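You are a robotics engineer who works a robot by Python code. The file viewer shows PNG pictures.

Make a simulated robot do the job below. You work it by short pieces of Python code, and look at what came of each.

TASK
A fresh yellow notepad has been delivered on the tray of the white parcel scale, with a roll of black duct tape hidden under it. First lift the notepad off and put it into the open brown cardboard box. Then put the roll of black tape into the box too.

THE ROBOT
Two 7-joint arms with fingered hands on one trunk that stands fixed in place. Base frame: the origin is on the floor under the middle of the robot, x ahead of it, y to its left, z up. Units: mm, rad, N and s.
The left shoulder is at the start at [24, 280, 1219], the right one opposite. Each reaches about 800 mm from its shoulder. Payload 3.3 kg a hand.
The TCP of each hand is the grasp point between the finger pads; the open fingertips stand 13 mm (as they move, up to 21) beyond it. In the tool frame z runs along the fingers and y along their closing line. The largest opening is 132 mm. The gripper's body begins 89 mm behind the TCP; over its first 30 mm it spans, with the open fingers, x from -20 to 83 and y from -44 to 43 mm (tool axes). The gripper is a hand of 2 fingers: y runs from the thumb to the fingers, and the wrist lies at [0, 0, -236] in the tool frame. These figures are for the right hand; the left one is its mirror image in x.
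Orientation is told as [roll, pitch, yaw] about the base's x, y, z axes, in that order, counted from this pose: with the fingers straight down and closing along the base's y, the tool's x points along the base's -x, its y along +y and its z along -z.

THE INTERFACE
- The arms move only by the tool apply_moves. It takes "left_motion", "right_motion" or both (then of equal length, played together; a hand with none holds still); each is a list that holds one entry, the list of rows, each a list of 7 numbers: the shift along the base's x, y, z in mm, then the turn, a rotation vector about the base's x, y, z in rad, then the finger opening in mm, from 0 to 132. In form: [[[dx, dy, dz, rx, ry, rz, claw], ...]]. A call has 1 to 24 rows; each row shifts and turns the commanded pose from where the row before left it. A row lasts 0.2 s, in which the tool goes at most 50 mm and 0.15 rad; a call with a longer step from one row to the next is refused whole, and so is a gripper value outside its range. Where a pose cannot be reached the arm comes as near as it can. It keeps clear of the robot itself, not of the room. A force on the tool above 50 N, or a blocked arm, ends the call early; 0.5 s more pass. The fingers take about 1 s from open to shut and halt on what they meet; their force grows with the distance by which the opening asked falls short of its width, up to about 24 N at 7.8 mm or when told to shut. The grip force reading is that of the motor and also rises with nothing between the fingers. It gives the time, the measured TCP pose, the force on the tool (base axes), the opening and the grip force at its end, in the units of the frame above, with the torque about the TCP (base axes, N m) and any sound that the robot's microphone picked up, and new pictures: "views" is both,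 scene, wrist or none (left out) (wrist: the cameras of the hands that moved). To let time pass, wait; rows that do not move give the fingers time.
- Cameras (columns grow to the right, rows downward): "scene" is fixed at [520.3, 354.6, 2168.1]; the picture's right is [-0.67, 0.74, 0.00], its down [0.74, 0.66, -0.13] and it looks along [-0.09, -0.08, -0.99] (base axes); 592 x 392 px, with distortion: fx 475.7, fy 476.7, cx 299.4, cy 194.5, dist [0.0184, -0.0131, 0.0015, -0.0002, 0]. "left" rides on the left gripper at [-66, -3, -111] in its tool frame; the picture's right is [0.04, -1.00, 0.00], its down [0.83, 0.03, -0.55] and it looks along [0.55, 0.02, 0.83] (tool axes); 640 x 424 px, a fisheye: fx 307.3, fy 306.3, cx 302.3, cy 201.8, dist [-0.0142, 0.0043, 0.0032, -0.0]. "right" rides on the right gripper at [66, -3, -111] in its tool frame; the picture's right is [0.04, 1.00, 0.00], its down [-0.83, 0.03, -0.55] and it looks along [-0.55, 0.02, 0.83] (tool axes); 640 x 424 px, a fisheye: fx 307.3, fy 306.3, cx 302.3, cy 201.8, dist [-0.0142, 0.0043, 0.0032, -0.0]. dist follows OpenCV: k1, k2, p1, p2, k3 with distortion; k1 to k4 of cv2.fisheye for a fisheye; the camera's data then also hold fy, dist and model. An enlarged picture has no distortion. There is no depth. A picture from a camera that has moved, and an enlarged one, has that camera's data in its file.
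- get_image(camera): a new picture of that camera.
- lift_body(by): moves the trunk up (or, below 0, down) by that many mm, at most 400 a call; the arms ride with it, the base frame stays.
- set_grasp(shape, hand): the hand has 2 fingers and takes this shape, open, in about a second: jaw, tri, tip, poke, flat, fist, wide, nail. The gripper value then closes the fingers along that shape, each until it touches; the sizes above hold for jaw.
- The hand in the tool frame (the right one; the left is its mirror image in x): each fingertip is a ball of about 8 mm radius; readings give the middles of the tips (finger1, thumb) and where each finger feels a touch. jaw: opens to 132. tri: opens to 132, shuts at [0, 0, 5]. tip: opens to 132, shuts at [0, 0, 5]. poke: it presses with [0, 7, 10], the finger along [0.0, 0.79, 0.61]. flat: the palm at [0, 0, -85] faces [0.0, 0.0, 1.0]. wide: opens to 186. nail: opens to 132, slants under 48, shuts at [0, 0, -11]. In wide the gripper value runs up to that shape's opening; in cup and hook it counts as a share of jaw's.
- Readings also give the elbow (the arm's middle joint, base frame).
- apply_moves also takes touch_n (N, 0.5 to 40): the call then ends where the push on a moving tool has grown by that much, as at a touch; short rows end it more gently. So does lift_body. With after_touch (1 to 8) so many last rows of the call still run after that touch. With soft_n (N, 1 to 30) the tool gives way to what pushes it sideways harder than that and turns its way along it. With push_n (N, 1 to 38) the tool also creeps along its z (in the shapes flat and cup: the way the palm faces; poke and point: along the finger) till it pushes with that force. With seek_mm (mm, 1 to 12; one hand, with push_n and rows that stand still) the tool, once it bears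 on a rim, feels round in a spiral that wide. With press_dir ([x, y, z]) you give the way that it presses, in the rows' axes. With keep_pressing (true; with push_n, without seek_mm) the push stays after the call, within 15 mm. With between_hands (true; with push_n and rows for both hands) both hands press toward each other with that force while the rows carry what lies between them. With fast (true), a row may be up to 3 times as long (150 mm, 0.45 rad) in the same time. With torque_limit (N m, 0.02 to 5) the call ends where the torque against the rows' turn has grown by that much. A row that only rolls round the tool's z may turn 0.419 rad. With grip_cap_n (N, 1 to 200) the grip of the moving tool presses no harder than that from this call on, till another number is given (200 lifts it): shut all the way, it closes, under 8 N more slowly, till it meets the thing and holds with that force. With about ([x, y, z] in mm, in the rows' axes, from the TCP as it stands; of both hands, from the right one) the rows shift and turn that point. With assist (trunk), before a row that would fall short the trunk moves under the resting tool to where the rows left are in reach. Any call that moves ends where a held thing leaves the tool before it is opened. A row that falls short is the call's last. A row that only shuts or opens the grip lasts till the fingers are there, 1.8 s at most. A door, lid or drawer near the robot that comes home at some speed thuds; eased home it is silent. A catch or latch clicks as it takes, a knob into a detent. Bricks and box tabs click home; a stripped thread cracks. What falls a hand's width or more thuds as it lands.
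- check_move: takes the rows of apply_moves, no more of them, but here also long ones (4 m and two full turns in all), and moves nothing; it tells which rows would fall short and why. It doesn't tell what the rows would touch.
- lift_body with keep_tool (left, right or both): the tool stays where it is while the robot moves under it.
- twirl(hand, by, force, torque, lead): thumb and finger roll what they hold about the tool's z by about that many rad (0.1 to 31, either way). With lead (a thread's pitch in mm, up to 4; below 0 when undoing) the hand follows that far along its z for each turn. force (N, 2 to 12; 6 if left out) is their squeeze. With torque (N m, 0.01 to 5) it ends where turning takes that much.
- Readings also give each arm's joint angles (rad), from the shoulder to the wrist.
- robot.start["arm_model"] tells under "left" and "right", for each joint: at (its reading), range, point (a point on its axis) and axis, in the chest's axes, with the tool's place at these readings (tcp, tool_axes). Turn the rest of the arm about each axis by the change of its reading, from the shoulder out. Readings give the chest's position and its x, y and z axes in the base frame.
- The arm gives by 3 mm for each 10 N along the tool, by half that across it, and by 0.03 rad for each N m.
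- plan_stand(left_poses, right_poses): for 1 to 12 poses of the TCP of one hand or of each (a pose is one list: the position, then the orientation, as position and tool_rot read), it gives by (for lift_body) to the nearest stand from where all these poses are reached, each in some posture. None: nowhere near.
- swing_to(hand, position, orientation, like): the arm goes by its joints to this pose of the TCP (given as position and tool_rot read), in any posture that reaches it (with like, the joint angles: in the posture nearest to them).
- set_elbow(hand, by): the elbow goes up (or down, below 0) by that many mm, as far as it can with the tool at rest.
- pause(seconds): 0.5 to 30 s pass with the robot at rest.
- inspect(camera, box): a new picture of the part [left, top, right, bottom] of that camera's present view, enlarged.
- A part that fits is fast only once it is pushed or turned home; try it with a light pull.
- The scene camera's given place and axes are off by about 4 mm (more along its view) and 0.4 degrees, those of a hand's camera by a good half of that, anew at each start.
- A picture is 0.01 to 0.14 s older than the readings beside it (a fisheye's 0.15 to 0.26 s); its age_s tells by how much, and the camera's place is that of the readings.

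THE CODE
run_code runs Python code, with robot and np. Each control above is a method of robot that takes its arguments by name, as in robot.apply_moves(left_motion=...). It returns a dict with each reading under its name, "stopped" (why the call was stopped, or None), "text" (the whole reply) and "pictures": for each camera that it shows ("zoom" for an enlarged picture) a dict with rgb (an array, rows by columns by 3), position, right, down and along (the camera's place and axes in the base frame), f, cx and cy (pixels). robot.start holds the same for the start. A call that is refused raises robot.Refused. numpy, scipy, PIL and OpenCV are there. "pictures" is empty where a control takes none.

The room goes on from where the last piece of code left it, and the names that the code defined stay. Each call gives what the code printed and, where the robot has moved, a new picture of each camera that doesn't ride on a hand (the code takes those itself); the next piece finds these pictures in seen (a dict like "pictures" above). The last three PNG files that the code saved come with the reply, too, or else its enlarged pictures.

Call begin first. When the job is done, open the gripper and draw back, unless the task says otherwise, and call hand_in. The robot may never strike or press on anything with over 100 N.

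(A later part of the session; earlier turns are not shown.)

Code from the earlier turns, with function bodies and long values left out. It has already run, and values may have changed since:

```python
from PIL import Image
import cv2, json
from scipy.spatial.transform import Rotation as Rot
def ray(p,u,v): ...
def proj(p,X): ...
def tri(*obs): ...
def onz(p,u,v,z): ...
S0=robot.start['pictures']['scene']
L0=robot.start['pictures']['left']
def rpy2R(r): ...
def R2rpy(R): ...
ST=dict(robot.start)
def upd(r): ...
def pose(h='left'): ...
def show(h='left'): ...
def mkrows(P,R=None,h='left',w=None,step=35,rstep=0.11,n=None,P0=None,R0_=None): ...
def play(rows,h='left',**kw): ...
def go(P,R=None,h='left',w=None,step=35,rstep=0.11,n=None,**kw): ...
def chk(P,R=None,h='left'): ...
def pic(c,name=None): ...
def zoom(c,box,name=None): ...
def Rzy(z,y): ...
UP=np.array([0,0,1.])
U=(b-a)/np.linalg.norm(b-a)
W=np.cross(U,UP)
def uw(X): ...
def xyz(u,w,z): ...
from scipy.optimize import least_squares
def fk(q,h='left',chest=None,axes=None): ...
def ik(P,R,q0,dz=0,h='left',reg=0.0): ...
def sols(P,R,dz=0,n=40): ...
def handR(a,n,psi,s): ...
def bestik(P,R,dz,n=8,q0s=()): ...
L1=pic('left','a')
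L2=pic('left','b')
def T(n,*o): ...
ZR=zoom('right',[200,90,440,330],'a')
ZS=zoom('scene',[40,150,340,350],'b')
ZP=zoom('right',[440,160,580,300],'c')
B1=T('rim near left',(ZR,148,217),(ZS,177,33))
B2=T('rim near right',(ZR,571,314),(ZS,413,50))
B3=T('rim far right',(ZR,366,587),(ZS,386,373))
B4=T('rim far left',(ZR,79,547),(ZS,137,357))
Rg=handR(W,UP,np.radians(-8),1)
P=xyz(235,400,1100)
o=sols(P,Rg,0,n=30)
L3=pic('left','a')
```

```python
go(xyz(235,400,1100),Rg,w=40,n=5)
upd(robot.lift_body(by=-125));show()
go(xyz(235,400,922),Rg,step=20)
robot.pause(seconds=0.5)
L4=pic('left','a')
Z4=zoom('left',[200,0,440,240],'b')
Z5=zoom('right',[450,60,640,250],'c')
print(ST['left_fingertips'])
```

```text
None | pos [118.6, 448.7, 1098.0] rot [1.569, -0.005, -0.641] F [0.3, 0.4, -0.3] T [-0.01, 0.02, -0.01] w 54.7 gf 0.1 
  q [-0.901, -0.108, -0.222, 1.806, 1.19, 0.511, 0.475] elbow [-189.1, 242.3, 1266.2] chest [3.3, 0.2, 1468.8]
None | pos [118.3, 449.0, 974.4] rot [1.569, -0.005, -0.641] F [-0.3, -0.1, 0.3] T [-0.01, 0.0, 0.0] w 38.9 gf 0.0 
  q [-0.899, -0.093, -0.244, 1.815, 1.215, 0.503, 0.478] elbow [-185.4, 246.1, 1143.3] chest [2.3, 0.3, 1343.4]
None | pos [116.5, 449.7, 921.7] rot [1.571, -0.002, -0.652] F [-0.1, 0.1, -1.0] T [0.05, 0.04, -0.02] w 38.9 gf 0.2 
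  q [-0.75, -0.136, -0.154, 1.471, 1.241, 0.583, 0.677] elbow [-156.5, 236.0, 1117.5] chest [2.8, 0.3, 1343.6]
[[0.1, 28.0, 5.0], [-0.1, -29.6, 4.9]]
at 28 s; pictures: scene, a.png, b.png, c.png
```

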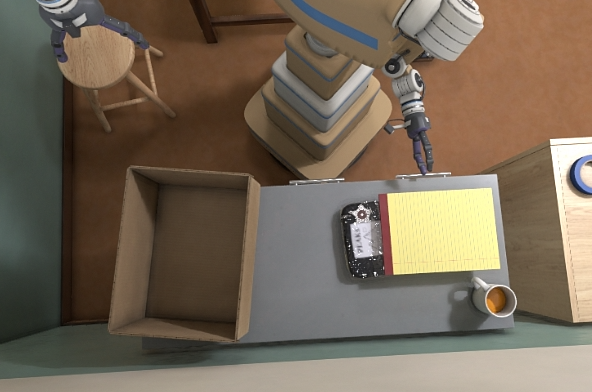

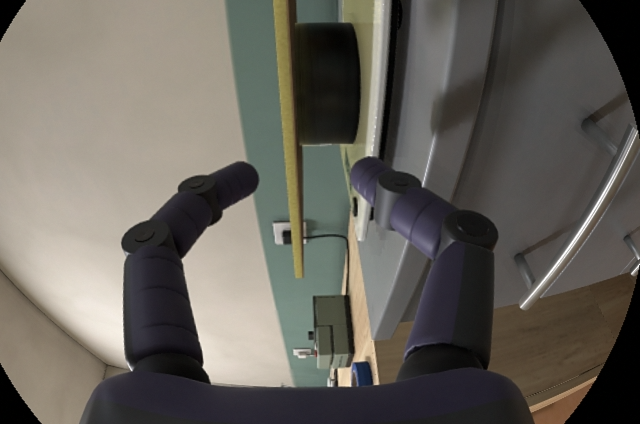

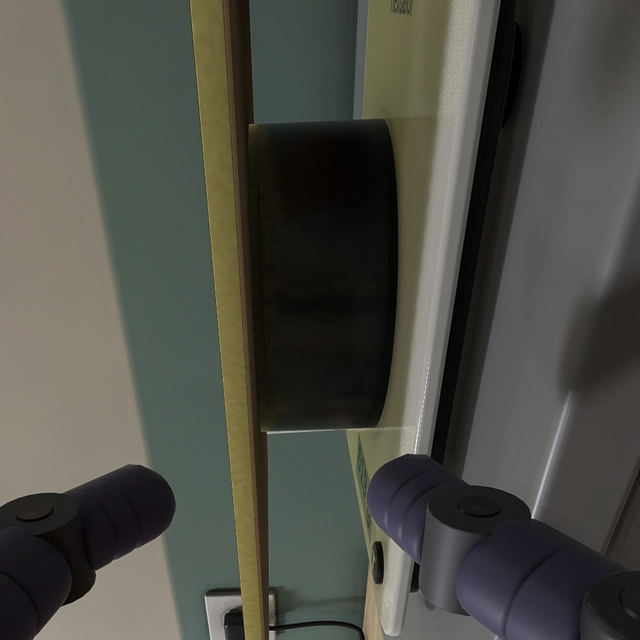

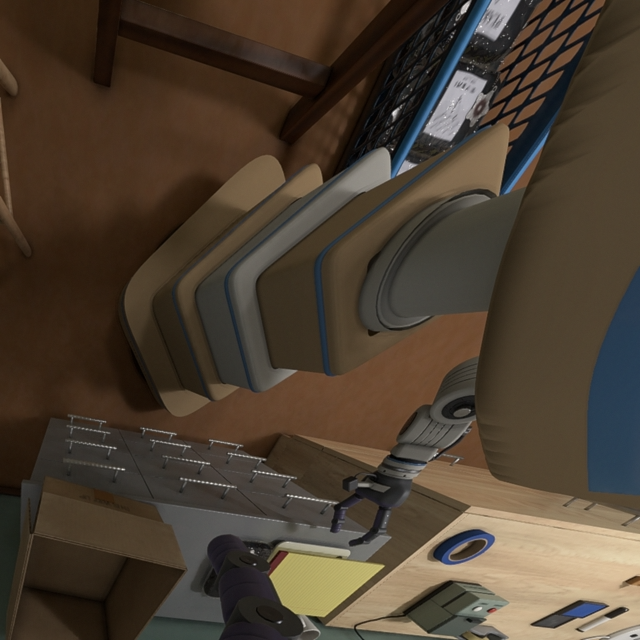

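```python
def onplane(p,u,v,n,d0):
    o,d=ray(p,u,v);return o+d*(d0-o@n)/(d@n)
for nm,uv in [('pad top',(208,200)),('pad bot',(238,200)),('pad top',(232,520)),('pad bot',(253,520))]:
    print(nm,uw(onplane(Z4,*uv,W,462)))
T('pad near free top',(L4,295,278),(L1,169,194),(L2,384,229))
T('button',(L4,355,206),(L3,520,201))
T('scale corner',(L4,361,241),(L3,526,229))
# tape tangents
for uv in [(320,121),(320,431)]:
    o,d=ray(Z4,*uv);print(uw(o),uw(d))
o,d1=ray(Z4,320,121);_,d2=ray(Z4,320,431)
d1[2]=0;d2[2]=0;d1/=np.linalg.norm(d1);d2/=np.linalg.norm(d2);half=np.arccos(d1@d2)/2;dm=(d1+d2)/np.linalg.norm(d1+d2)
e1=ray(Z4,398,270)[1];e0=ray(Z4,262,270)[1]
for rad in (45,50,55,60):
    D=rad/np.sin(half);near=D-rad
    print(rad,uw(o+dm*D),'z bot',o[2]+e1[2]/np.hypot(*e1[:2])*near,'z top',o[2]+e0[2]/np.hypot(*e0[:2])*near)
go(None,None,w=7,n=6)
robot.pause(seconds=0.5)
L5=pic('left','a')
p,R=pose()
for nm,uv in [('mid joint',(143,237)),('dist joint',(197,186)),('tip',(241,178))]:
    X=onplane(L4,*uv,R[:,0],p@R[:,0]-(0 if nm=='tip' else 10));print(nm,R.T@(X-p))
Z=zoom('right',[470,150,570,250],'b')
```

```text
pad top [193.037 462.    932.622]
pad bot [193.305 462.    925.773]
pad top [286.655 462.    933.933]
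pad bot [286.946 462.    927.117]
pad near free top [399.338 464.794 933.143] [0.962 2.648 2.751]
button [336.997 494.868 878.458] [0.262 0.262]
scale corner [355.302 470.72  874.826] [0.348 0.348]
[156.305 298.612 919.   ] [ 0.136  0.988 -0.071]
[156.305 298.612 919.   ] [ 0.515  0.855 -0.068]
45 [230.874 509.735 919.   ] z bot 886.4180721261444 z top 921.0146609631377
50 [239.16  533.193 919.   ] z bot 882.7978579179382 z top 921.2385121812641
55 [247.445 556.651 919.   ] z bot 879.177643709732 z top 921.4623633993905
60 [255.73  580.109 919.   ] z bot 875.5574295015258 z top 921.6862146175168
None | pos [116.5, 449.7, 921.5] rot [1.569, -0.002, -0.652] F [0.5, -0.4, 0.5] T [0.01, 0.01, 0.0] w 6.8 gf 0.0 
  q [-0.75, -0.136, -0.155, 1.475, 1.239, 0.579, 0.674] elbow [-155.5, 235.7, 1113.9] chest [2.6, 0.2, 1343.5]
mid joint [-10.     50.032 -44.314]
dist joint [-10.     39.916 -13.755]
tip [ 0.    27.734  9.075]
at 31 s; pictures: scene, a.png, b.png
```

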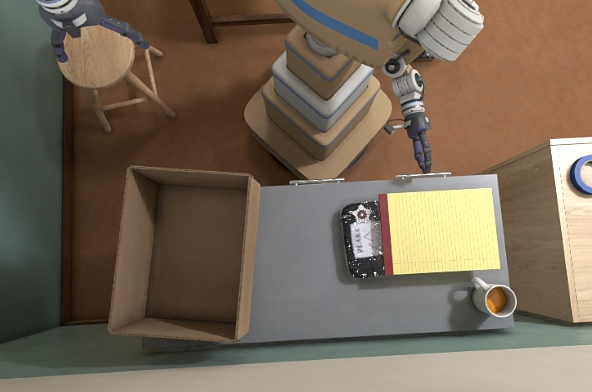

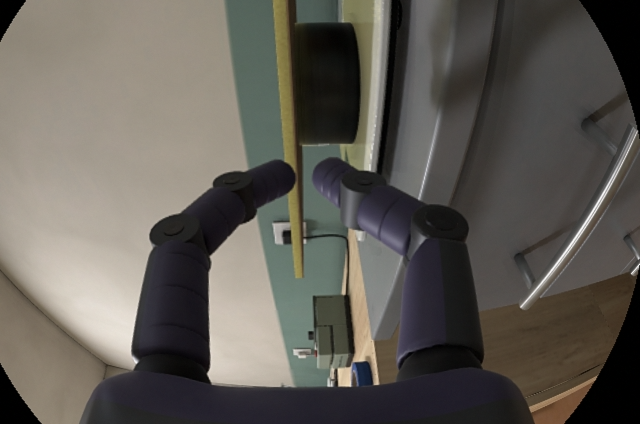

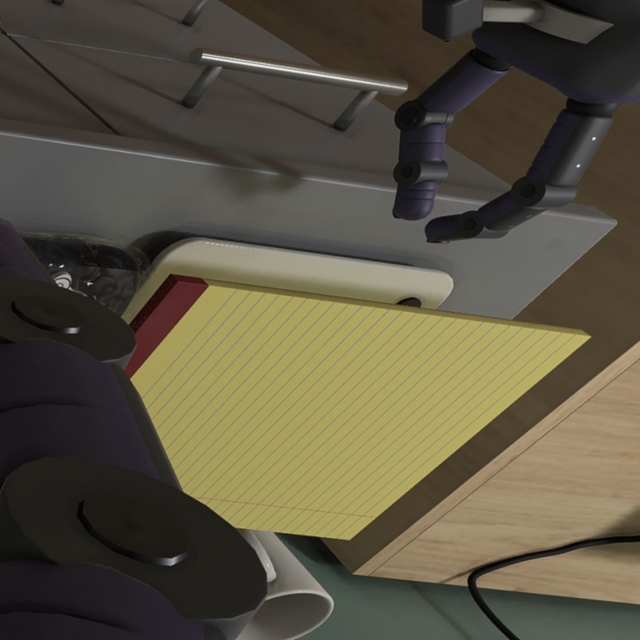

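```python
Za=zoom('scene',[350,30,470,190],'a')
Zb=zoom('right',[510,110,630,230],'b')
p,R=pose();print(Za['rgb'].shape)
for Zx,nm in ((Za,'a'),(Zb,'b')):
    im=Zx['rgb'].copy()
    for z in (0,-89,-138,-181,-236):
        for x,y in ((0,0),(40,0),(-40,0)) if nm=='a' else ((0,0),(0,40),(0,-40)):
            a=proj(Zx,p+R@[x,y,z]);cv2.circle(im,(int(a[0]),int(a[1])),2,(255,0,0),-1)
    for X in fk(ST['left_joint angles'])[2][3:]:
        a=proj(Zx,X);cv2.circle(im,(int(a[0]),int(a[1])),3,(0,255,0),-1)
    Image.fromarray(im).save(nm+'.png')
print(fk(ST['left_joint angles'])[0],p)
```

```text
(393, 592, 3)
[114.073 448.603 923.213] [116.5 449.7 921.5]
at 31 s; pictures: a.png, b.png
```

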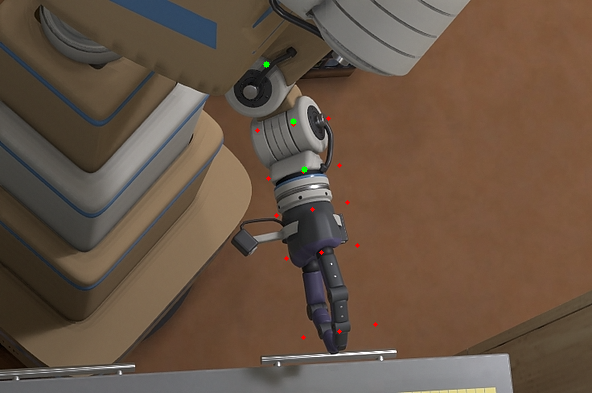

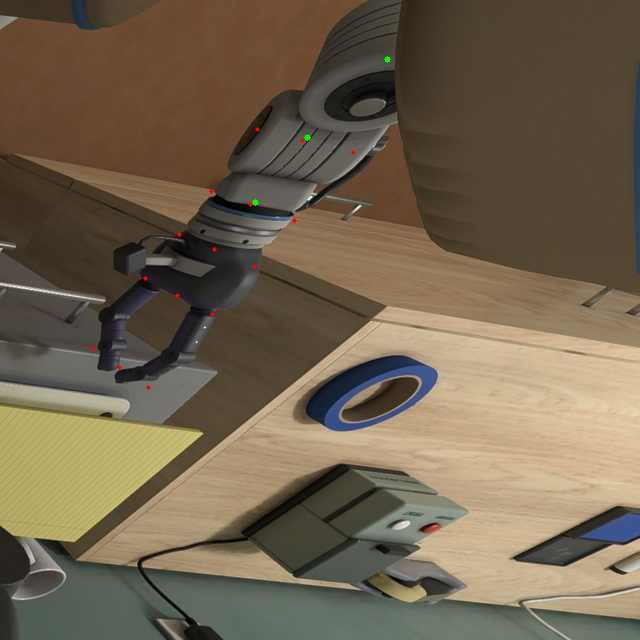

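```python
Rg=handR(W,UP,np.radians(-15),1)
chk(xyz(220,442,929.5),Rg)
go(xyz(220,442,929.5),Rg,w=23,n=6)
robot.pause(seconds=0.5)
L6=pic('left','a')
Z6=zoom('left',[220,60,400,240],'b')
print(uw(pose()[0]),ST['left_fingertips'])
```

```text
every row is in reach
left fingertips at the last pose, as now bent (base frame): [[162.0, 471.0, 941.0], [162.0, 471.0, 918.0]]
None | pos [159.1, 468.7, 929.6] rot [1.568, 0.002, -0.526] F [0.2, 0.5, 0.1] T [0.02, 0.0, -0.03] w 22.5 gf 0.0 
  q [-0.613, -0.138, -0.161, 1.539, 1.279, 0.426, 0.518] elbow [-121.1, 237.9, 1093.3] chest [4.4, 0.5, 1343.3]
[220.126 443.325 929.6  ] [[0.7, 19.3, 5.2], [-0.3, -20.0, 4.8]]
at 33 s; pictures: scene, a.png, b.png
```

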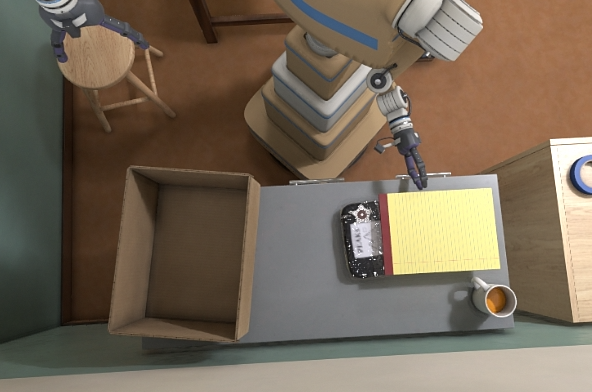

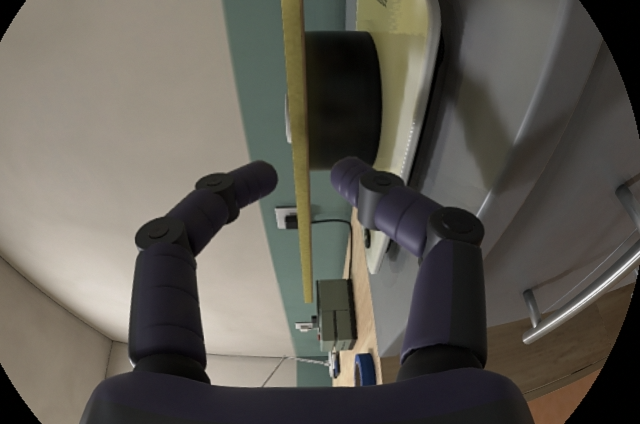

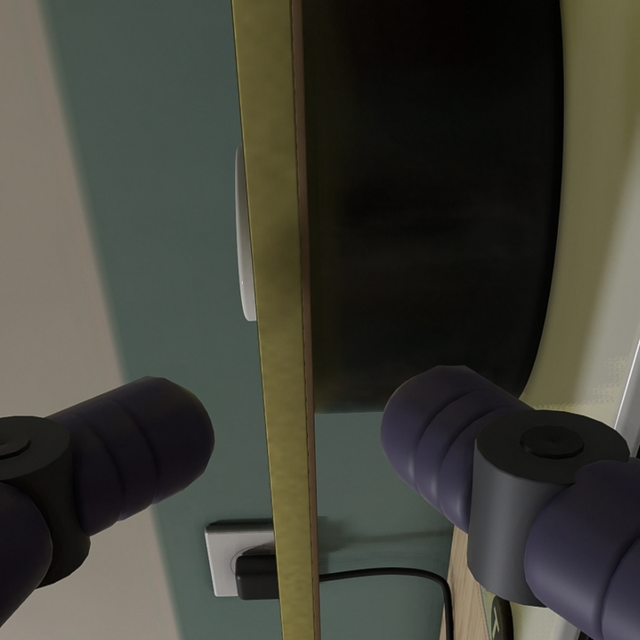

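```python
def tang(p,u,v):
    o,d=ray(p,u,v);o=uw(o)[:2];d=uw(d)[:2];d/=np.linalg.norm(d);return o,d
Ls=[(tang(Z4,320,121),1),(tang(Z4,320,431),-1),(tang(L6,340,31),1),(tang(Z6,345,412),-1)]
A=[];b=[]
for (o,d),s in Ls:
    n=np.array([d[1],-d[0]])*s; A.append([n[0],n[1],-1]); b.append(n@o)
print(np.linalg.lstsq(np.array(A),np.array(b),rcond=None)[:2])
go(xyz(231,488,929.5),Rg,n=8,touch_n=3)
robot.pause(seconds=0.5)
L7=pic('left','a');print(uw(pose()[0]))
```

```text
(array([256.987, 583.582,  60.578]), array([0.111]))
None | pos [183.0, 506.5, 930.7] rot [1.576, 0.001, -0.526] F [0.6, -0.6, 0.2] T [-0.02, 0.02, 0.0] w 22.5 gf 0.1 
  q [-0.555, -0.08, -0.07, 1.536, 1.187, 0.361, 0.496] elbow [-109.0, 256.4, 1081.4] chest [3.6, -0.8, 1344.5]
[230.073 486.927 930.7  ]
at 36 s; pictures: scene, a.png
```

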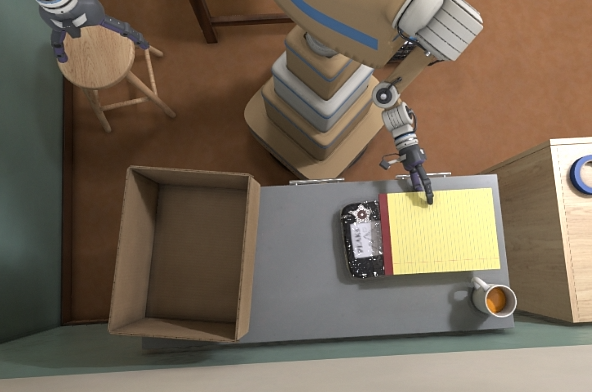

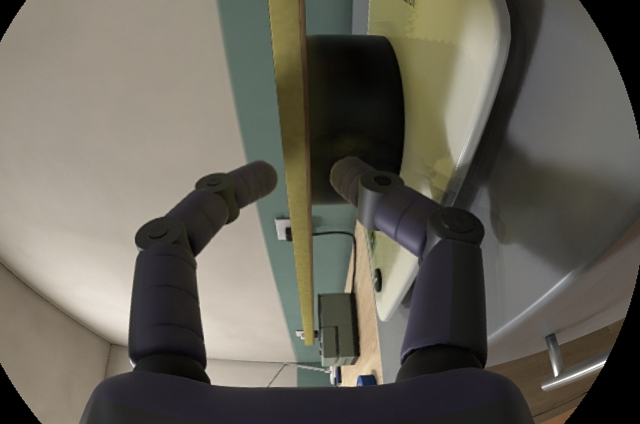

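```python
Ls+=[(tang(L7,345,35),1),(tang(L7,322,204),-1)]
A=[];b=[]
for (o,d),s in Ls:
    n=np.array([d[1],-d[0]])*s; A.append([n[0],n[1],-1]); b.append(n@o)
print(np.linalg.lstsq(np.array(A),np.array(b),rcond=None)[:2])
r=go(xyz(233,497,930),Rg,n=3,touch_n=3)
if not r['stopped']:
    go(None,None,w=12,n=2)
    go(None,None,w=0,n=1)
    upd(robot.pause(seconds=0.6));show()
    Pg,Rg_=pose();print(uw(Pg),ST['left_fingertips'])
    L8=pic('left','a')
    go(Pg+[0,0,12],None,n=4)
    upd(robot.pause(seconds=0.8));show()
    L9=pic('left','b')
```

```text
(array([254.291, 576.59 ,  58.88 ]), array([4.309]))
stopped in row 3 (left hand): the force on the tool changed by as much as was asked; the commanded pose now lies on the row's line, as far along as the tool got | pos [184.8, 511.9, 928.1] rot [1.573, 0.001, -0.527] F [-0.7, -1.1, 0.9] T [-0.04, 0.03, -0.02] w 22.4 gf 0.0 
  q [-0.552, -0.07, -0.063, 1.536, 1.176, 0.347, 0.494] elbow [-109.2, 259.0, 1079.9] chest [3.5, -1.0, 1344.5]
at 37 s; pictures: scene
```

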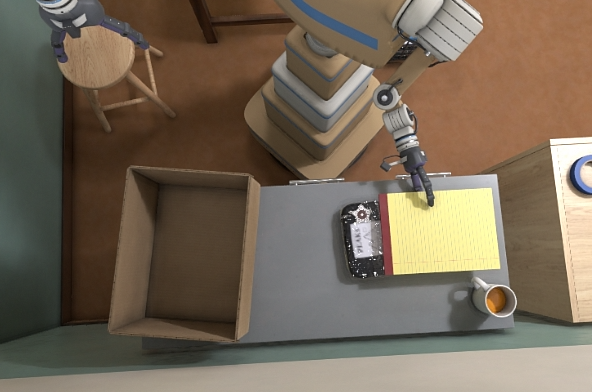

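```python
print(uw(pose()[0]))
L8=pic('left','a')
Zc=zoom('right',[470,150,570,250],'b')
```

```text
[232.633 492.011 928.1  ]
at 37 s; pictures: a.png, b.png
```

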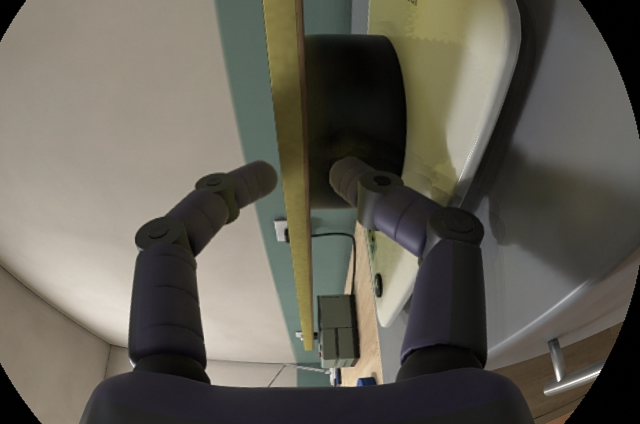

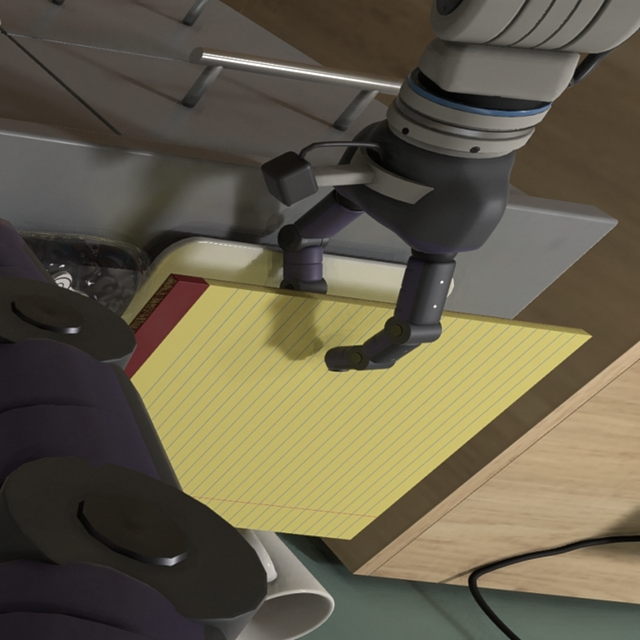

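```python
play([[0,0,1.8,0,0,0,19],[0,0,1.7,0,0,0,16],[0,0,0,0,0,0,16]]);show()
d=Rg[:,2]*1.5
r=play([[*map(float,d),0,0,0,16]]*3,touch_n=3);show()
if not r['stopped']:
    play([[0,0,0,0,0,0,10],[0,0,0,0,0,0,0]])
    upd(robot.pause(seconds=0.6));show()
    Pg,Rg_=pose();print(uw(Pg),ST['left_fingertips'])
    L8=pic('left','a')
    play([[0,0,3,0,0,0,0]]*4)
    upd(robot.pause(seconds=0.8));show()
    L9=pic('left','b')
```

```text
None | pos [185.9, 511.6, 931.3] rot [1.576, -0.001, -0.527] F [0.2, 0.2, 1.2] T [-0.01, 0.0, 0.0] w 15.7 gf 0.0 
  q [-0.557, -0.066, -0.065, 1.552, 1.178, 0.344, 0.485] elbow [-111.3, 258.8, 1084.4] chest [3.6, -0.8, 1344.5]
None | pos [188.9, 515.4, 932.0] rot [1.576, -0.001, -0.527] F [-1.1, 0.4, 0.3] T [0.01, 0.04, -0.03] w 15.6 gf 0.0 
  q [-0.552, -0.059, -0.061, 1.555, 1.171, 0.333, 0.483] elbow [-108.2, 261.4, 1080.3] chest [3.6, -0.7, 1344.5]
None | pos [188.7, 515.4, 931.5] rot [1.574, -0.001, -0.527] F [-0.4, 1.1, 0.5] T [-0.01, -0.01, 0.0] w 10.0 gf 24.0 
  q [-0.553, -0.059, -0.061, 1.555, 1.171, 0.333, 0.483] elbow [-108.2, 261.4, 1080.3] chest [3.7, -0.6, 1344.5]
[232.364 497.244 931.5  ] [[-0.7, 7.2, 3.1], [0.8, -10.8, 3.2]]
None | pos [188.2, 516.3, 943.9] rot [1.57, -0.001, -0.527] F [0.4, 0.6, -2.4] T [-0.04, 0.06, -0.01] w 9.6 gf 24.4 
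  q [-0.579, -0.049, -0.077, 1.632, 1.171, 0.302, 0.436] elbow [-118.4, 261.9, 1085.7] chest [3.7, -0.4, 1344.5]
at 43 s; pictures: scene, a.png, b.png
```

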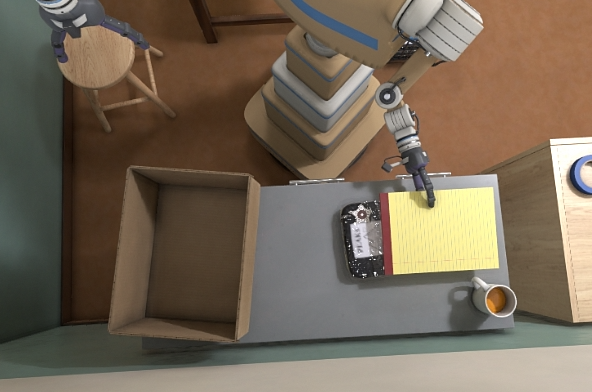

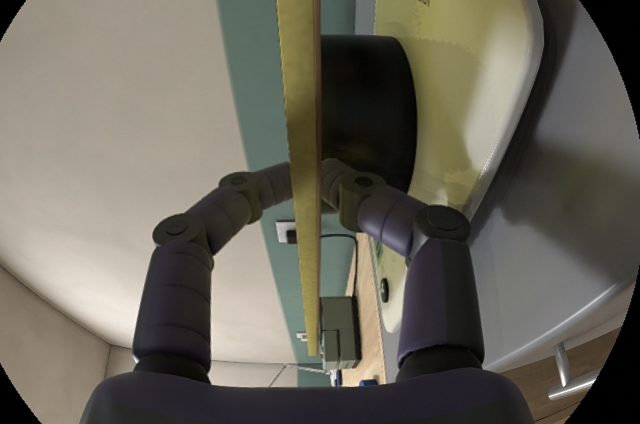

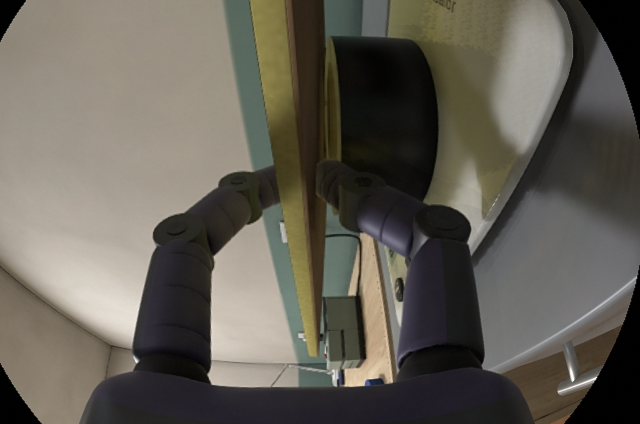

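```python
play([[0,0,3,0,0,0,0]]*8)
upd(robot.pause(seconds=1.0));show();print(ST['left_fingertips'])
L10=pic('left','a')
Zc=zoom('right',[470,150,570,250],'b')
```

```text
None | pos [188.6, 515.3, 969.8] rot [1.572, -0.003, -0.527] F [0.1, 1.0, -2.5] T [-0.11, 0.02, -0.01] w 9.3 gf 23.9 
  q [-0.628, -0.031, -0.105, 1.778, 1.175, 0.257, 0.349] elbow [-128.2, 266.7, 1092.2] chest [3.7, -0.3, 1344.5]
[[-0.5, 7.8, 3.8], [0.8, -9.7, 2.9]]
at 46 s; pictures: scene, a.png, b.png
```

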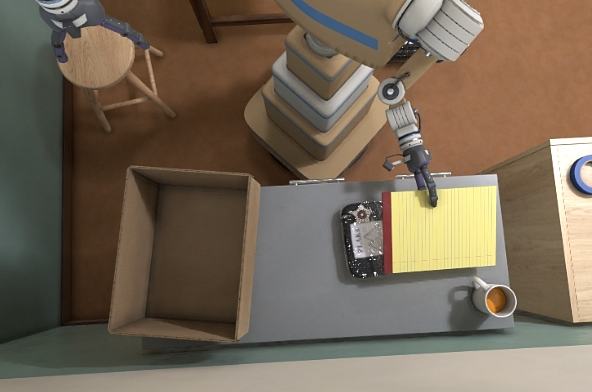

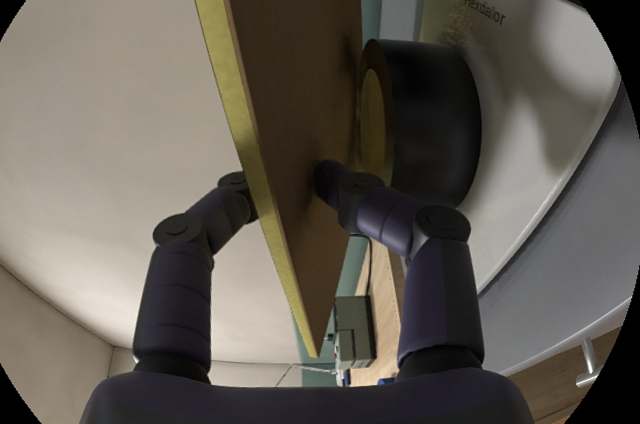

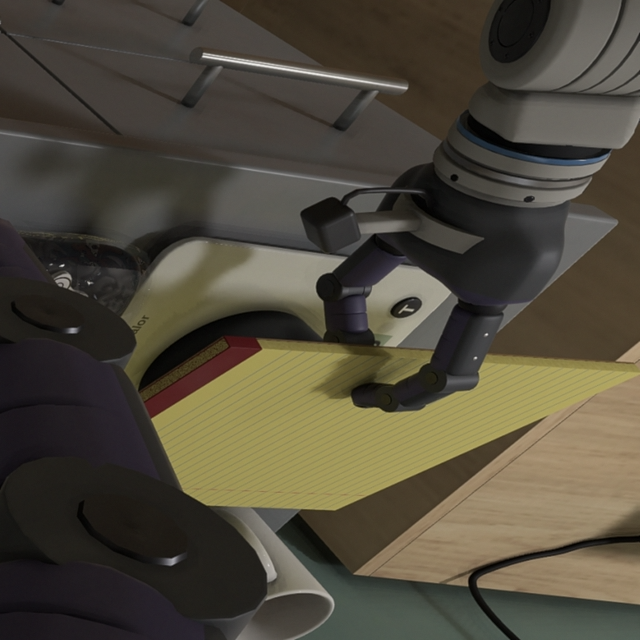

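```python
play([[0,0,3,0,0,0,0]]*8)
upd(robot.pause(seconds=1.0));show();print(ST['left_fingertips'])
L10=pic('left','a')
upd(robot.lift_body(by=25))
upd(robot.pause(seconds=1.0));show();print(ST['left_fingertips'])
L11=pic('left','b')
Zc=zoom('right',[470,150,570,250],'c')
```

```text
None | pos [188.3, 514.9, 991.7] rot [1.568, -0.002, -0.527] F [-1.0, -0.7, -4.2] T [-0.21, 0.08, 0.0] w 9.1 gf 24.0 
  q [-0.672, -0.019, -0.126, 1.906, 1.176, 0.22, 0.272] elbow [-140.2, 273.5, 1097.7] chest [3.6, -0.3, 1344.5]
[[0.4, 8.9, 4.1], [0.1, -10.0, 3.0]]
None | pos [189.7, 515.1, 1017.3] rot [1.568, -0.002, -0.527] F [0.5, 0.8, -4.2] T [-0.2, 0.17, 0.0] w 8.6 gf 24.3 
  q [-0.679, -0.009, -0.134, 1.925, 1.185, 0.209, 0.264] elbow [-142.6, 273.2, 1124.0] chest [4.5, 1.1, 1364.8]
[[0.4, 8.9, 4.1], [0.7, -10.3, 3.0]]
at 51 s; pictures: scene, a.png, b.png, c.png
```

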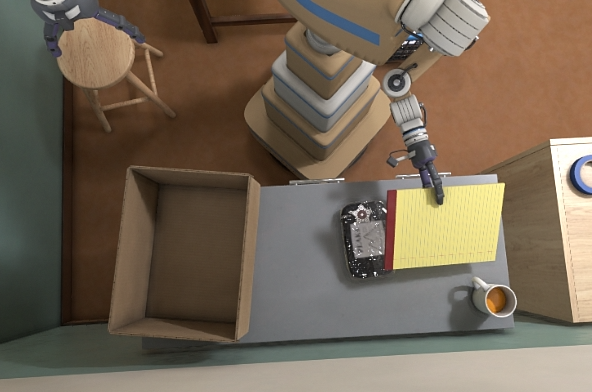

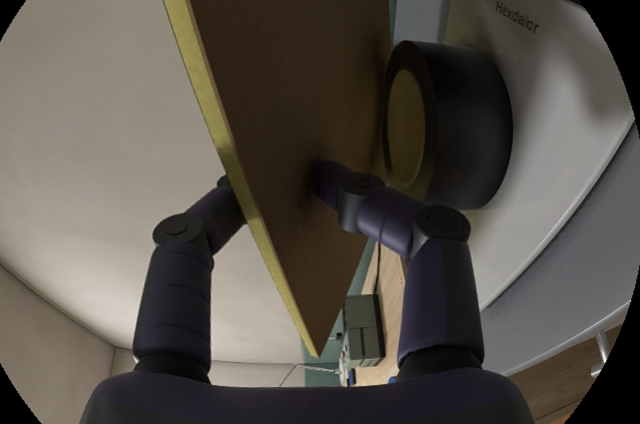

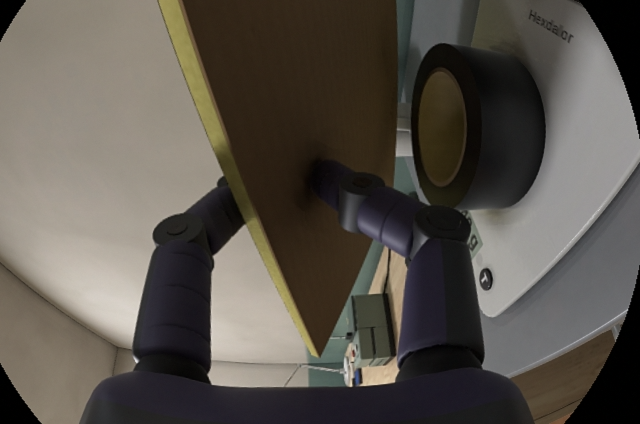

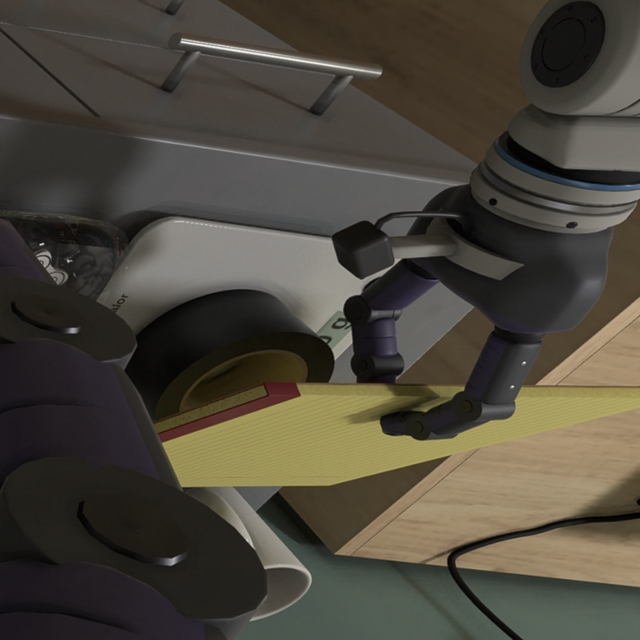

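```python
print(ST['trunk travel left (down, up)'])
for i in range(3): upd(robot.lift_body(by=35))
upd(robot.pause(seconds=1.0));show();print(ST['left_fingertips'],ST['trunk travel left (down, up)'])
L12=pic('left','a')
Zs=zoom('scene',[360,150,540,290],'b')
Zc=zoom('right',[450,130,610,290],'c')
```

```text
[-650.0, 110.0]
None | pos [190.3, 514.9, 1122.0] rot [1.568, -0.002, -0.527] F [-0.5, -1.1, -4.1] T [-0.17, 0.1, 0.0] w 8.7 gf 23.7 
  q [-0.675, -0.007, -0.134, 1.916, 1.187, 0.209, 0.267] elbow [-143.2, 271.1, 1229.2] chest [3.3, 0.6, 1472.9]
[[0.1, 8.1, 4.9], [0.2, -11.2, 2.9]] [-755.0, 5.0]
at 55 s; pictures: scene, a.png, b.png, c.png
```

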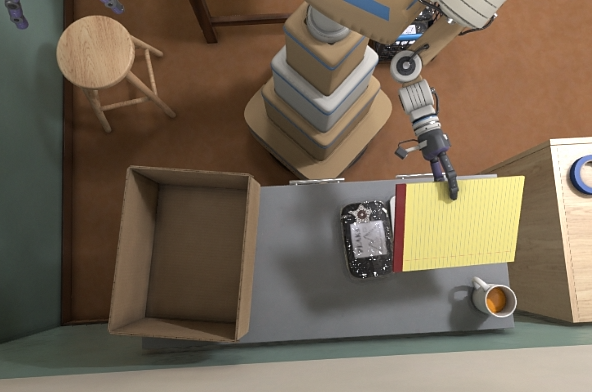

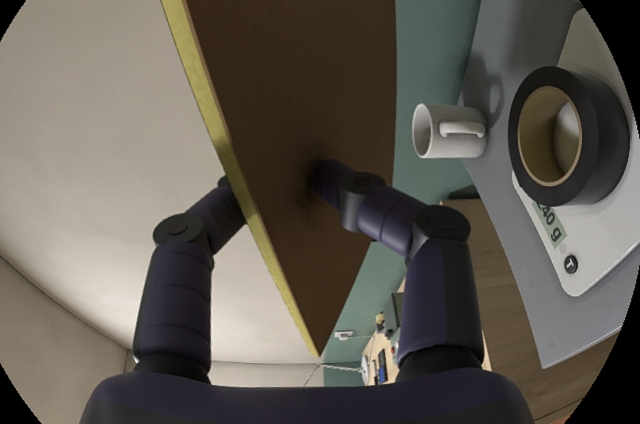

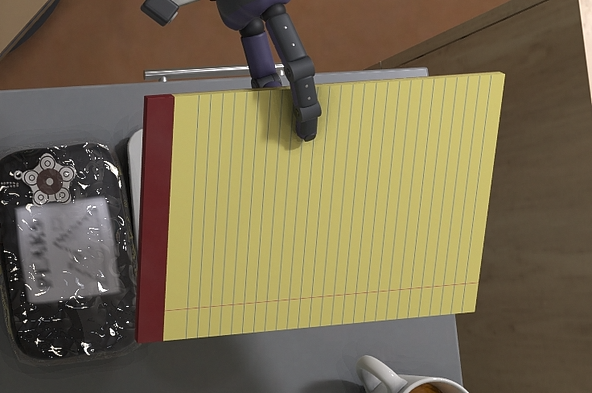

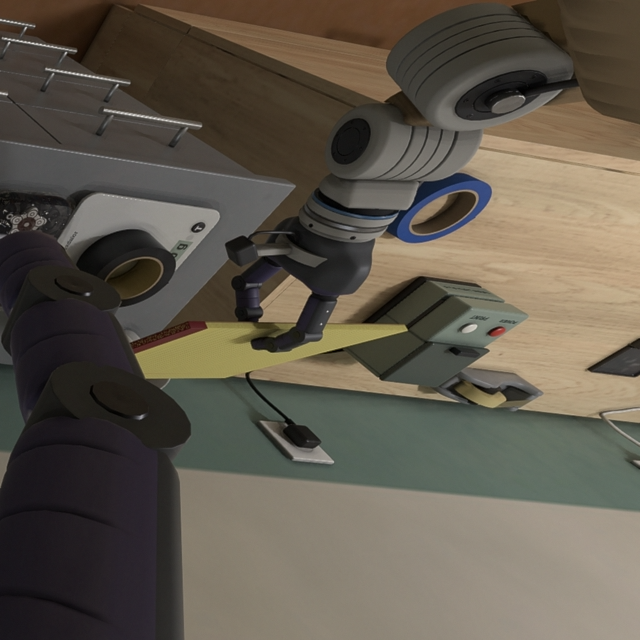

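```python
# pad frame: x along long edge from binding to free end, y from held edge to far edge, z normal; top face z=0
PL,PW,PT=297.,214.,8.
def fitpad(obs,X0,R0_):
    def f(x):
        R=Rot.from_rotvec(x[3:]).as_matrix()@R0_;out=[]
        for p,c,uv in obs:
            X=x[:3]+R@np.array(c,float);o,d=ray(p,*uv);out+=list(np.cross(X-o,d))
        return np.array(out)
    s=least_squares(f,np.r_[X0,0,0,0]);print('res',np.linalg.norm(s.fun.reshape(-1,3),axis=1))
    return s.x[:3],Rot.from_rotvec(s.x[3:]).as_matrix()@R0_
obs=[(Zs,(0,0,0),(145,98)),(Zs,(PL,0,0),(505,73)),(Zs,(PL,PW,0),(475,312)),(Zs,(0,PW,0),(136,342)),(Zc,(PL,0,0),(408,331)),(Zc,(PL,PW,0),(240,377)),(L12,(PL,0,0),(311,354)),(L12,(PL,0,-PT),(320,357))]
# note (U,W,UP) is left handed
Rp0=np.column_stack([U,W,UP]);print(np.linalg.det(Rp0))
Xp,Rp=fitpad(obs,xyz(100,460,1130),Rp0)
for c in [(0,0,0),(PL,0,0),(PL,PW,0),(0,PW,0)]: print(uw(Xp+Rp@c))
p,R=pose()
Xt=R.T@(Xp-p);Rt=R.T@Rp
print(Xt,Rt,'tcp in pad',Rp.T@(p-Xp))
```

```text
-1.0
res [ 2.885  7.071  9.275  3.474  1.981 16.747  1.252  1.764]
[  99.826  478.842 1138.487]
[ 396.093  464.243 1123.59 ]
[ 400.564  654.614 1025.942]
[ 104.297  669.213 1040.839]
[-121.693   16.097  -52.412] [[ 0.977 -0.209 -0.054]
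 [-0.048 -0.454  0.89 ]
 [ 0.21   0.866  0.454]] tcp in pad [130.616  27.327   2.852]
at 55 s; pictures: none, as the robot has not moved
```

```python
def fitpad2(obs,lines,X0,R0_):
    def f(x):
        R=Rot.from_rotvec(x[3:]).as_matrix()@R0_;out=[]
        for p,c,uv in obs:
            X=x[:3]+R@np.array(c,float);o,d=ray(p,*uv);out+=list(np.cross(X-o,d)*(0.4 if np.linalg.norm(X-o)>600 else 1))
        for p,c,ax,uv in lines:
            X=x[:3]+R@np.array(c,float);o,d=ray(p,*uv);n=np.cross(d,R[:,ax]);out.append((X-o)@n/np.linalg.norm(n))
        return np.array(out)
    s=least_squares(f,np.r_[X0,0,0,0]);print('res',s.fun)
    return s.x[:3],Rot.from_rotvec(s.x[3:]).as_matrix()@R0_
obs2=[o for i,o in enumerate(obs) if i!=5]
lines=[(L12,(0,0,0),0,(162,0)),(L12,(0,0,0),0,(245,219)),(L12,(0,0,-PT),0,(187,0)),(L12,(0,0,-PT),0,(258,210)),(L12,(0,PW,-PT),0,(396,20)),(L12,(0,PW,-PT),0,(393,160))]
Xp,Rp=fitpad2(obs2,lines,Xp,Rp)
for c in [(0,0,0),(PL,0,0),(PL,PW,0),(0,PW,0)]: print(uw(Xp+Rp@c))
Xt=R.T@(Xp-p);Rt=R.T@Rp
print(Xt,Rt,'tcp in pad',Rp.T@(p-Xp))
def toolpt(pc,uv,x):
    # left camera, tool frame
    Rc=np.column_stack([pc['right'],pc['down'],pc['along']])
    o,d=ray(pc,*uv); Rtool=Rc@(np.column_stack([L12['right'],L12['down'],L12['along']]).T@R); oc=R.T@(L12['position']-p)
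    dt=Rtool.T@d; return oc+dt*(x-oc[0])/dt[0]
for nm,pc,pts in [('132',L1,[(487,232),(479,181),(461,174),(455,360)]),('39',L4,[(472,224),(400,180),(368,173),(448,360)]),('7',L5,[(440,217),(362,180),(330,174),(440,360)])]:
    print(nm,[toolpt(pc,uv,x) for uv,x in zip(pts,(-11,-10,0,0))])
```

```text
res [ 0.677 -1.287 -0.236  0.633 -1.938 -0.753  0.351 -0.735 -0.351 -0.237
  0.13   0.046  0.61   0.88   1.065 -0.236 -0.152  0.612 -0.384 -0.24
  0.228 -0.087 -0.298 -0.171 -0.353  0.916 -0.883]
[  99.948  477.452 1156.972]
[ 394.721  465.221 1122.792]
[ 391.672  656.996 1027.876]
[  96.899  669.227 1062.056]
[-121.254   34.58   -53.775] [[ 0.97  -0.244  0.001]
 [-0.113 -0.442  0.89 ]
 [ 0.217  0.863  0.456]] tcp in pad [133.129  32.083  -6.099]
132 [array([-11.   , -54.992, -50.828]), array([-10.   , -69.328, -18.868]), array([  0.   , -74.744,   4.947]), array([  0.   , -34.912, -84.084])]
39 [array([-11.   , -51.514, -46.494]), array([-10.   , -35.544, -17.01 ]), array([  0.   , -28.515,   7.309]), array([  0.   , -33.135, -83.707])]
7 [array([-11.   , -41.853, -42.   ]), array([-10.   , -21.168, -16.277]), array([  0.   , -11.315,   7.394]), array([  0.   , -31.12 , -83.295])]
at 55 s; pictures: none, as the robot has not moved
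```

```python
BC=(B1+B2+B3+B4)/4;BC[2]=0
eu=((B2-B1)+(B3-B4));eu[2]=0;eu/=np.linalg.norm(eu)
ew0=((B4-B1)+(B3-B2));ew0[2]=0;ew0/=np.linalg.norm(ew0);print(uw(eu),uw(ew0),uw(BC))
eu=eu+np.cross(UP,ew0);eu/=np.linalg.norm(eu);ew=np.cross(eu,UP)
def bx(u,w,z): return BC+u*eu+w*ew+z*UP
def tb(X): X=np.array(X)-BC;return np.array([X@eu,X@ew,X[2]])
print([tb(B) for B in (B1,B2,B3,B4)])
HU,HW,ZF,ZRIM=136.,179.,861.,1097.
def dwall(X):
    u,w,z=tb(X);dz=max(0,z-ZRIM)
    if abs(u)<HU and abs(w)<HW: dh=min(HU-abs(u),HW-abs(w))
    else: dh=max(0,np.hypot(max(0,abs(u)-HU),max(0,abs(w)-HW))-6)
    return np.hypot(dh,dz)
def fing(op):
    return np.array([[0,np.interp(op,[7,39,132],[31,33,35]),-84],[0,np.interp(op,[7,39,132],[42,51,60]),np.interp(op,[7,39,132],[-42,-46,-50])],[0,np.interp(op,[7,39,132],[22,37,69]),-16],[0,op/2+8.3,5]])
def spheres(op):
    S=[]
    F=fing(op)
    for s in (1,-1):
        for i,(r) in enumerate((13,12,9)):
            for t in (0,.33,.66,1): S.append(((F[i]*(1-t)+F[i+1]*t)*[1,s,1],r,'finger'))
        for z in (-100,-122): S.append((np.array([0,s*24,z]),24,'palm'))
    for z in (-140,-160,-180,-200): S.append((np.array([0,0,z]),36,'wrist'))
    S.append((np.array([0,0,-236]),54,'j6'));S.append((np.array([-68,0,-115]),23,'cam'));S.append((np.array([-45,0,-135]),14,'cable'))
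    return S
def clear(P,R,op,q=None,dz=0):
    L=[(dwall(P+R@c)-r,n) for c,r,n in spheres(op)]
    if q is not None:
        pts=fk(q,chest=np.array(ST['chest position'])+[0,0,dz])[2]
        L.append((dwall(pts[4])-55,'j5'))
        for t in (.25,.5,.75,1): L.append((dwall(pts[4]*(1-t)+pts[3]*t)-55,'fore'))
    d,n=min(L);return round(d),n
def HR(thd,pd):
    th=np.radians(thd);a=-eu*np.cos(th)-UP*np.sin(th);n=-eu*np.sin(th)+UP*np.cos(th);return handR(a,n,np.radians(pd),1)
def padR(ph):
    ph=np.radians(ph);ey=-eu*np.cos(ph)-UP*np.sin(ph);n=-eu*np.sin(ph)+UP*np.cos(ph);return np.column_stack([ew,ey,n])
qb=np.array([1.3,0.14,-0.7,0.7,-1.0,-0.6,0.8])
print('entry')
for ph in (62,66,70):
    R_=padR(ph)@Rt.T
    for ufar in (-100,-126):
        far=bx(ufar,-160,ZF);O=far-padR(ph)@[0,PW,-PT];P=O-R_@Xt
        for dz in (-250,-130,0):
            e,q=bestik(P,R_,dz,n=3,q0s=[qb]);print(ph,ufar,dz,tb(P),round(e,1),q,clear(P,R_,8,q,dz))
print('pivot')
for ph,th,pd in ((50,50,-15),(40,60,-15),(35,64,-15),(35,64,-22),(30,68,-22)):
    R_=HR(th,pd);P=bx(-126,-27,ZF)+padR(ph)@[0,-181,4]
    for dz in (-330,-250):
        e,q=bestik(P,R_,dz,n=3,q0s=[qb]);print(ph,th,pd,dz,tb(P),round(e,1),q,clear(P,R_,8,q,dz))
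```

```text
[0.994 0.112 0.   ] [-0.121  0.993  0.   ] [-378.437  598.42     0.   ]
[array([-139.647, -183.231, 1089.095]), array([ 141.339, -184.016, 1095.52 ]), array([ 138.272,  182.728, 1097.54 ]), array([-139.964,  184.519, 1097.618])]
entry
62 -100 -250 [ -16.274  -26.871 1022.515] 0.0 [ 1.162  0.263 -0.619  0.909 -0.883 -0.411  0.589] (-11, 'wrist')
62 -100 -130 [ -16.274  -26.871 1022.515] 0.0 [ 1.069  0.221 -0.889  0.661 -0.585 -0.107  0.502] (-11, 'wrist')
62 -100 0 [ -16.274  -26.871 1022.515] 30.9 [ 1.016  0.012 -1.787  0.202 -0.001  0.286  1.171] (-11, 'wrist')
62 -126 -250 [ -42.274  -26.871 1022.515] 0.0 [ 1.225  0.165 -0.614  0.715 -0.826 -0.388  0.486] (1, 'j6')
62 -126 -130 [ -42.274  -26.871 1022.515] 0.0 [ 1.225  0.033 -1.173  0.257 -0.497  0.161  0.635] (1, 'j6')
62 -126 0 [ -42.274  -26.871 1022.515] 45.2 [ 1.031 -0.027 -1.827  0.202 -0.001  0.233  1.218] (1, 'j6')
66 -100 -250 [ -27.744  -26.871 1027.962] 0.0 [ 1.263  0.185 -0.625  0.738 -0.918 -0.448  0.544] (11, 'wrist')
66 -100 -130 [ -27.744  -26.871 1027.962] 0.0 [ 1.175  0.13  -0.936  0.48  -0.633 -0.104  0.497] (11, 'wrist')
66 -100 0 [ -27.744  -26.871 1027.962] 33.6 [ 1.069 -0.022 -2.021  0.202 -0.001  0.259  1.389] (11, 'wrist')
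66 -126 -250 [ -53.744  -26.871 1027.962] 0.0 [ 1.386  0.076 -0.748  0.45  -0.836 -0.303  0.499] (20, 'j6')
66 -126 -130 [ -53.744  -26.871 1027.962] 0.3 [ 1.323 -0.062 -2.362  0.202 -0.001  0.441  1.808] (20, 'j6')
66 -126 0 [ -53.744  -26.871 1027.962] 48.7 [ 1.083 -0.061 -2.074  0.202 -0.001  0.212  1.45 ] (20, 'j6')
70 -100 -250 [ -39.567  -26.871 1032.596] 0.0 [ 1.389  0.076 -0.608  0.464 -0.912 -0.468  0.427] (34, 'wrist')
70 -100 -130 [ -39.567  -26.871 1032.596] 0.0 [ 1.357 -0.024 -1.709  0.236 -0.487  0.299  1.101] (34, 'wrist')
70 -100 0 [ -39.567  -26.871 1032.596] 38.5 [ 0.992 -0.209  0.855  0.202 -0.001 -0.458 -1.518] (34, 'wrist')
70 -126 -250 [ -65.567  -26.871 1032.596] 0.0 [ 1.447 -0.093 -0.061  0.127 -0.552 -0.693 -0.25 ] (38, 'cam')
70 -126 -130 [ -65.567  -26.871 1032.596] 9.2 [ 1.364 -0.108 -2.531  0.202 -0.006  0.448  1.964] (38, 'cam')
70 -126 0 [ -65.567  -26.871 1032.596] 54.3 [ 1.13  -0.099 -2.321  0.202 -0.001  0.207  1.684] (38, 'cam')
pivot
50 50 -15 -330 [ -12.72   -27.    1002.225] 0.0 [ 1.508  0.06  -0.482  0.465 -1.084 -0.745  0.581] (17, 'wrist')
50 50 -15 -250 [ -12.72   -27.    1002.225] 0.0 [ 1.365  0.118 -0.74   0.58  -0.979 -0.54   0.682] (17, 'wrist')
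40 60 -15 -330 [ 10.083 -27.    980.409] 0.0 [ 1.625 -0.022 -0.463  0.152 -1.021 -0.832  0.386] (16, 'wrist')
40 60 -15 -250 [ 10.083 -27.    980.409] 0.0 [ 1.426  0.027 -0.635  0.342 -0.991 -0.701  0.49 ] (16, 'wrist')
35 64 -15 -330 [ 19.972 -27.    968.094] 0.0 [ 1.635 -0.046 -0.405  0.08  -0.952 -0.916  0.274] (12, 'wrist')
35 64 -15 -250 [ 19.972 -27.    968.094] 0.0 [ 1.425 -0.004 -0.546  0.272 -0.94  -0.808  0.366] (12, 'wrist')
35 64 -22 -330 [ 19.972 -27.    968.094] 0.0 [ 1.614  0.02  -0.972  0.424 -1.199 -0.611  0.878] (12, 'wrist')
35 64 -22 -250 [ 19.972 -27.    968.094] 0.0 [ 1.361  0.074 -0.829  0.601 -1.031 -0.775  0.74 ] (12, 'wrist')
30 68 -22 -330 [ 28.751 -27.    954.964] 0.0 [ 1.596 -0.022 -0.835  0.323 -1.169 -0.758  0.726] (10, 'wrist')
30 68 -22 -250 [ 28.751 -27.    954.964] 0.0 [ 1.364  0.035 -0.797  0.512 -1.014 -0.829  0.656] (10, 'wrist')
at 55 s; pictures: none, as the robot has not moved
```

```python
from scipy.spatial.transform import Slerp
print('cab far edge',uw(onz(S0,400,332,857)),'socket',uw(tri((L3,361,231),(L7,292,228),(L0,38,215))[0]))
Rh=padR(72)@Rt.T;Ph=bx(-45,-27,1295)
p0,r0=pose()
def Rmid(t): return Slerp([0,1],Rot.from_matrix([r0,Rh]))(t).as_matrix()
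WP=[(xyz(190,570,1190),Rmid(0.12)),(xyz(20,590,1270),Rmid(0.45)),(xyz(-200,590,1300),Rmid(0.8)),(Ph,Rh)]
def padc(P,R): return np.array([P+R@(Xt+Rt@c) for c in [(0,0,0),(PL,0,0),(PL,PW,-PT),(0,PW,-PT)]])
rows=[];a,b=p0,r0
for P,R_ in WP:
    rows+=mkrows(P,R_,n=6,P0=a,R0_=b);a,b=P,R_
    print(np.array([uw(c) for c in padc(P,R_)]).round())
print(robot.check_move(left_motion=[rows])['text'])
```

```text
cab far edge [143.206 835.935 857.   ] socket [725.386 833.43  970.091]
[[  63.  525. 1215.]
 [ 356.  571. 1207.]
 [ 325.  749. 1092.]
 [  32.  703. 1100.]]
[[ -70.  487. 1281.]
 [ 152.  682. 1316.]
 [  70.  803. 1160.]
 [-152.  608. 1125.]]
[[-222.  456. 1318.]
 [-155.  744. 1347.]
 [-238.  782. 1153.]
 [-304.  494. 1125.]]
[[-400.  435. 1327.]
 [-435.  730. 1327.]
 [-493.  723. 1121.]
 [-458.  428. 1121.]]
every row is in reach
left fingertips at the last pose, as now bent (base frame): [[702.0, 95.0, 1298.0], [695.0, 107.0, 1286.0]]
at 55 s; pictures: scene
```

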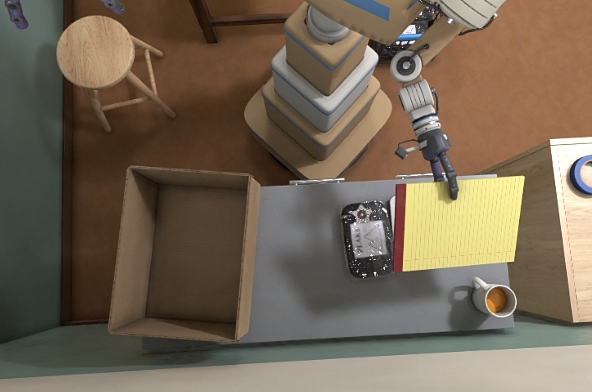

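```python
Ph=bx(-40,-22,1315)
WP=[(xyz(185,555,1195),Rmid(0.12)),(xyz(10,555,1280),Rmid(0.45)),(xyz(-200,565,1320),Rmid(0.8)),(Ph,Rh)]
rows=[];a,b=p0,r0
for P,R_ in WP:
    rows+=mkrows(P,R_,n=6,P0=a,R0_=b);a,b=P,R_
print(robot.check_move(left_motion=[rows])['text'])
r=go(*WP[0],step=10,rstep=0.03)
if not r['stopped']: r=go(*WP[1],step=12,rstep=0.03)
upd(robot.pause(seconds=0.6));show()
L13=pic('left','a')
```

```text
left hand would fall short: row 10, 11, 12, 13, 14, 15, 16, 17, 18 (row 10: joint 4 at its end (1 is at the shoulder); short by 22.0 mm and 0.07 rad; another posture of the arm reaches the last pose; with assist the robot looks for a place from which the rows are in reach)
left fingertips at the last pose, as now bent (base frame): [[703.0, 102.0, 1319.0], [696.0, 114.0, 1307.0]]
None | pos [261.2, 523.2, 1195.4] rot [1.522, 0.095, -0.727] F [0.8, -0.1, -4.8] T [-0.21, 0.18, -0.01] w 8.5 gf 24.1 
  q [-0.681, 0.19, -0.12, 2.272, 1.059, -0.11, -0.059] elbow [-136.4, 329.6, 1233.1] chest [3.6, 0.9, 1472.9]
None | pos [333.2, 451.0, 1242.2] rot [1.409, 0.222, -1.059] F [-0.4, 0.6, -3.7] T [-0.13, 0.23, 0.0] w 8.9 gf 24.3 
  q [-0.595, 0.016, 0.045, 2.52, 0.576, -0.478, -0.382] elbow [-118.8, 285.5, 1214.7] chest [3.7, 1.0, 1473.0]
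None | pos [333.2, 450.8, 1242.3] rot [1.411, 0.222, -1.059] F [0.8, 0.1, -3.5] T [-0.1, 0.18, -0.03] w 8.9 gf 24.2 
  q [-0.597, 0.017, 0.045, 2.519, 0.576, -0.476, -0.382] elbow [-120.4, 284.4, 1217.4] chest [3.8, 0.6, 1473.0]
at 62 s; pictures: scene, a.png
```

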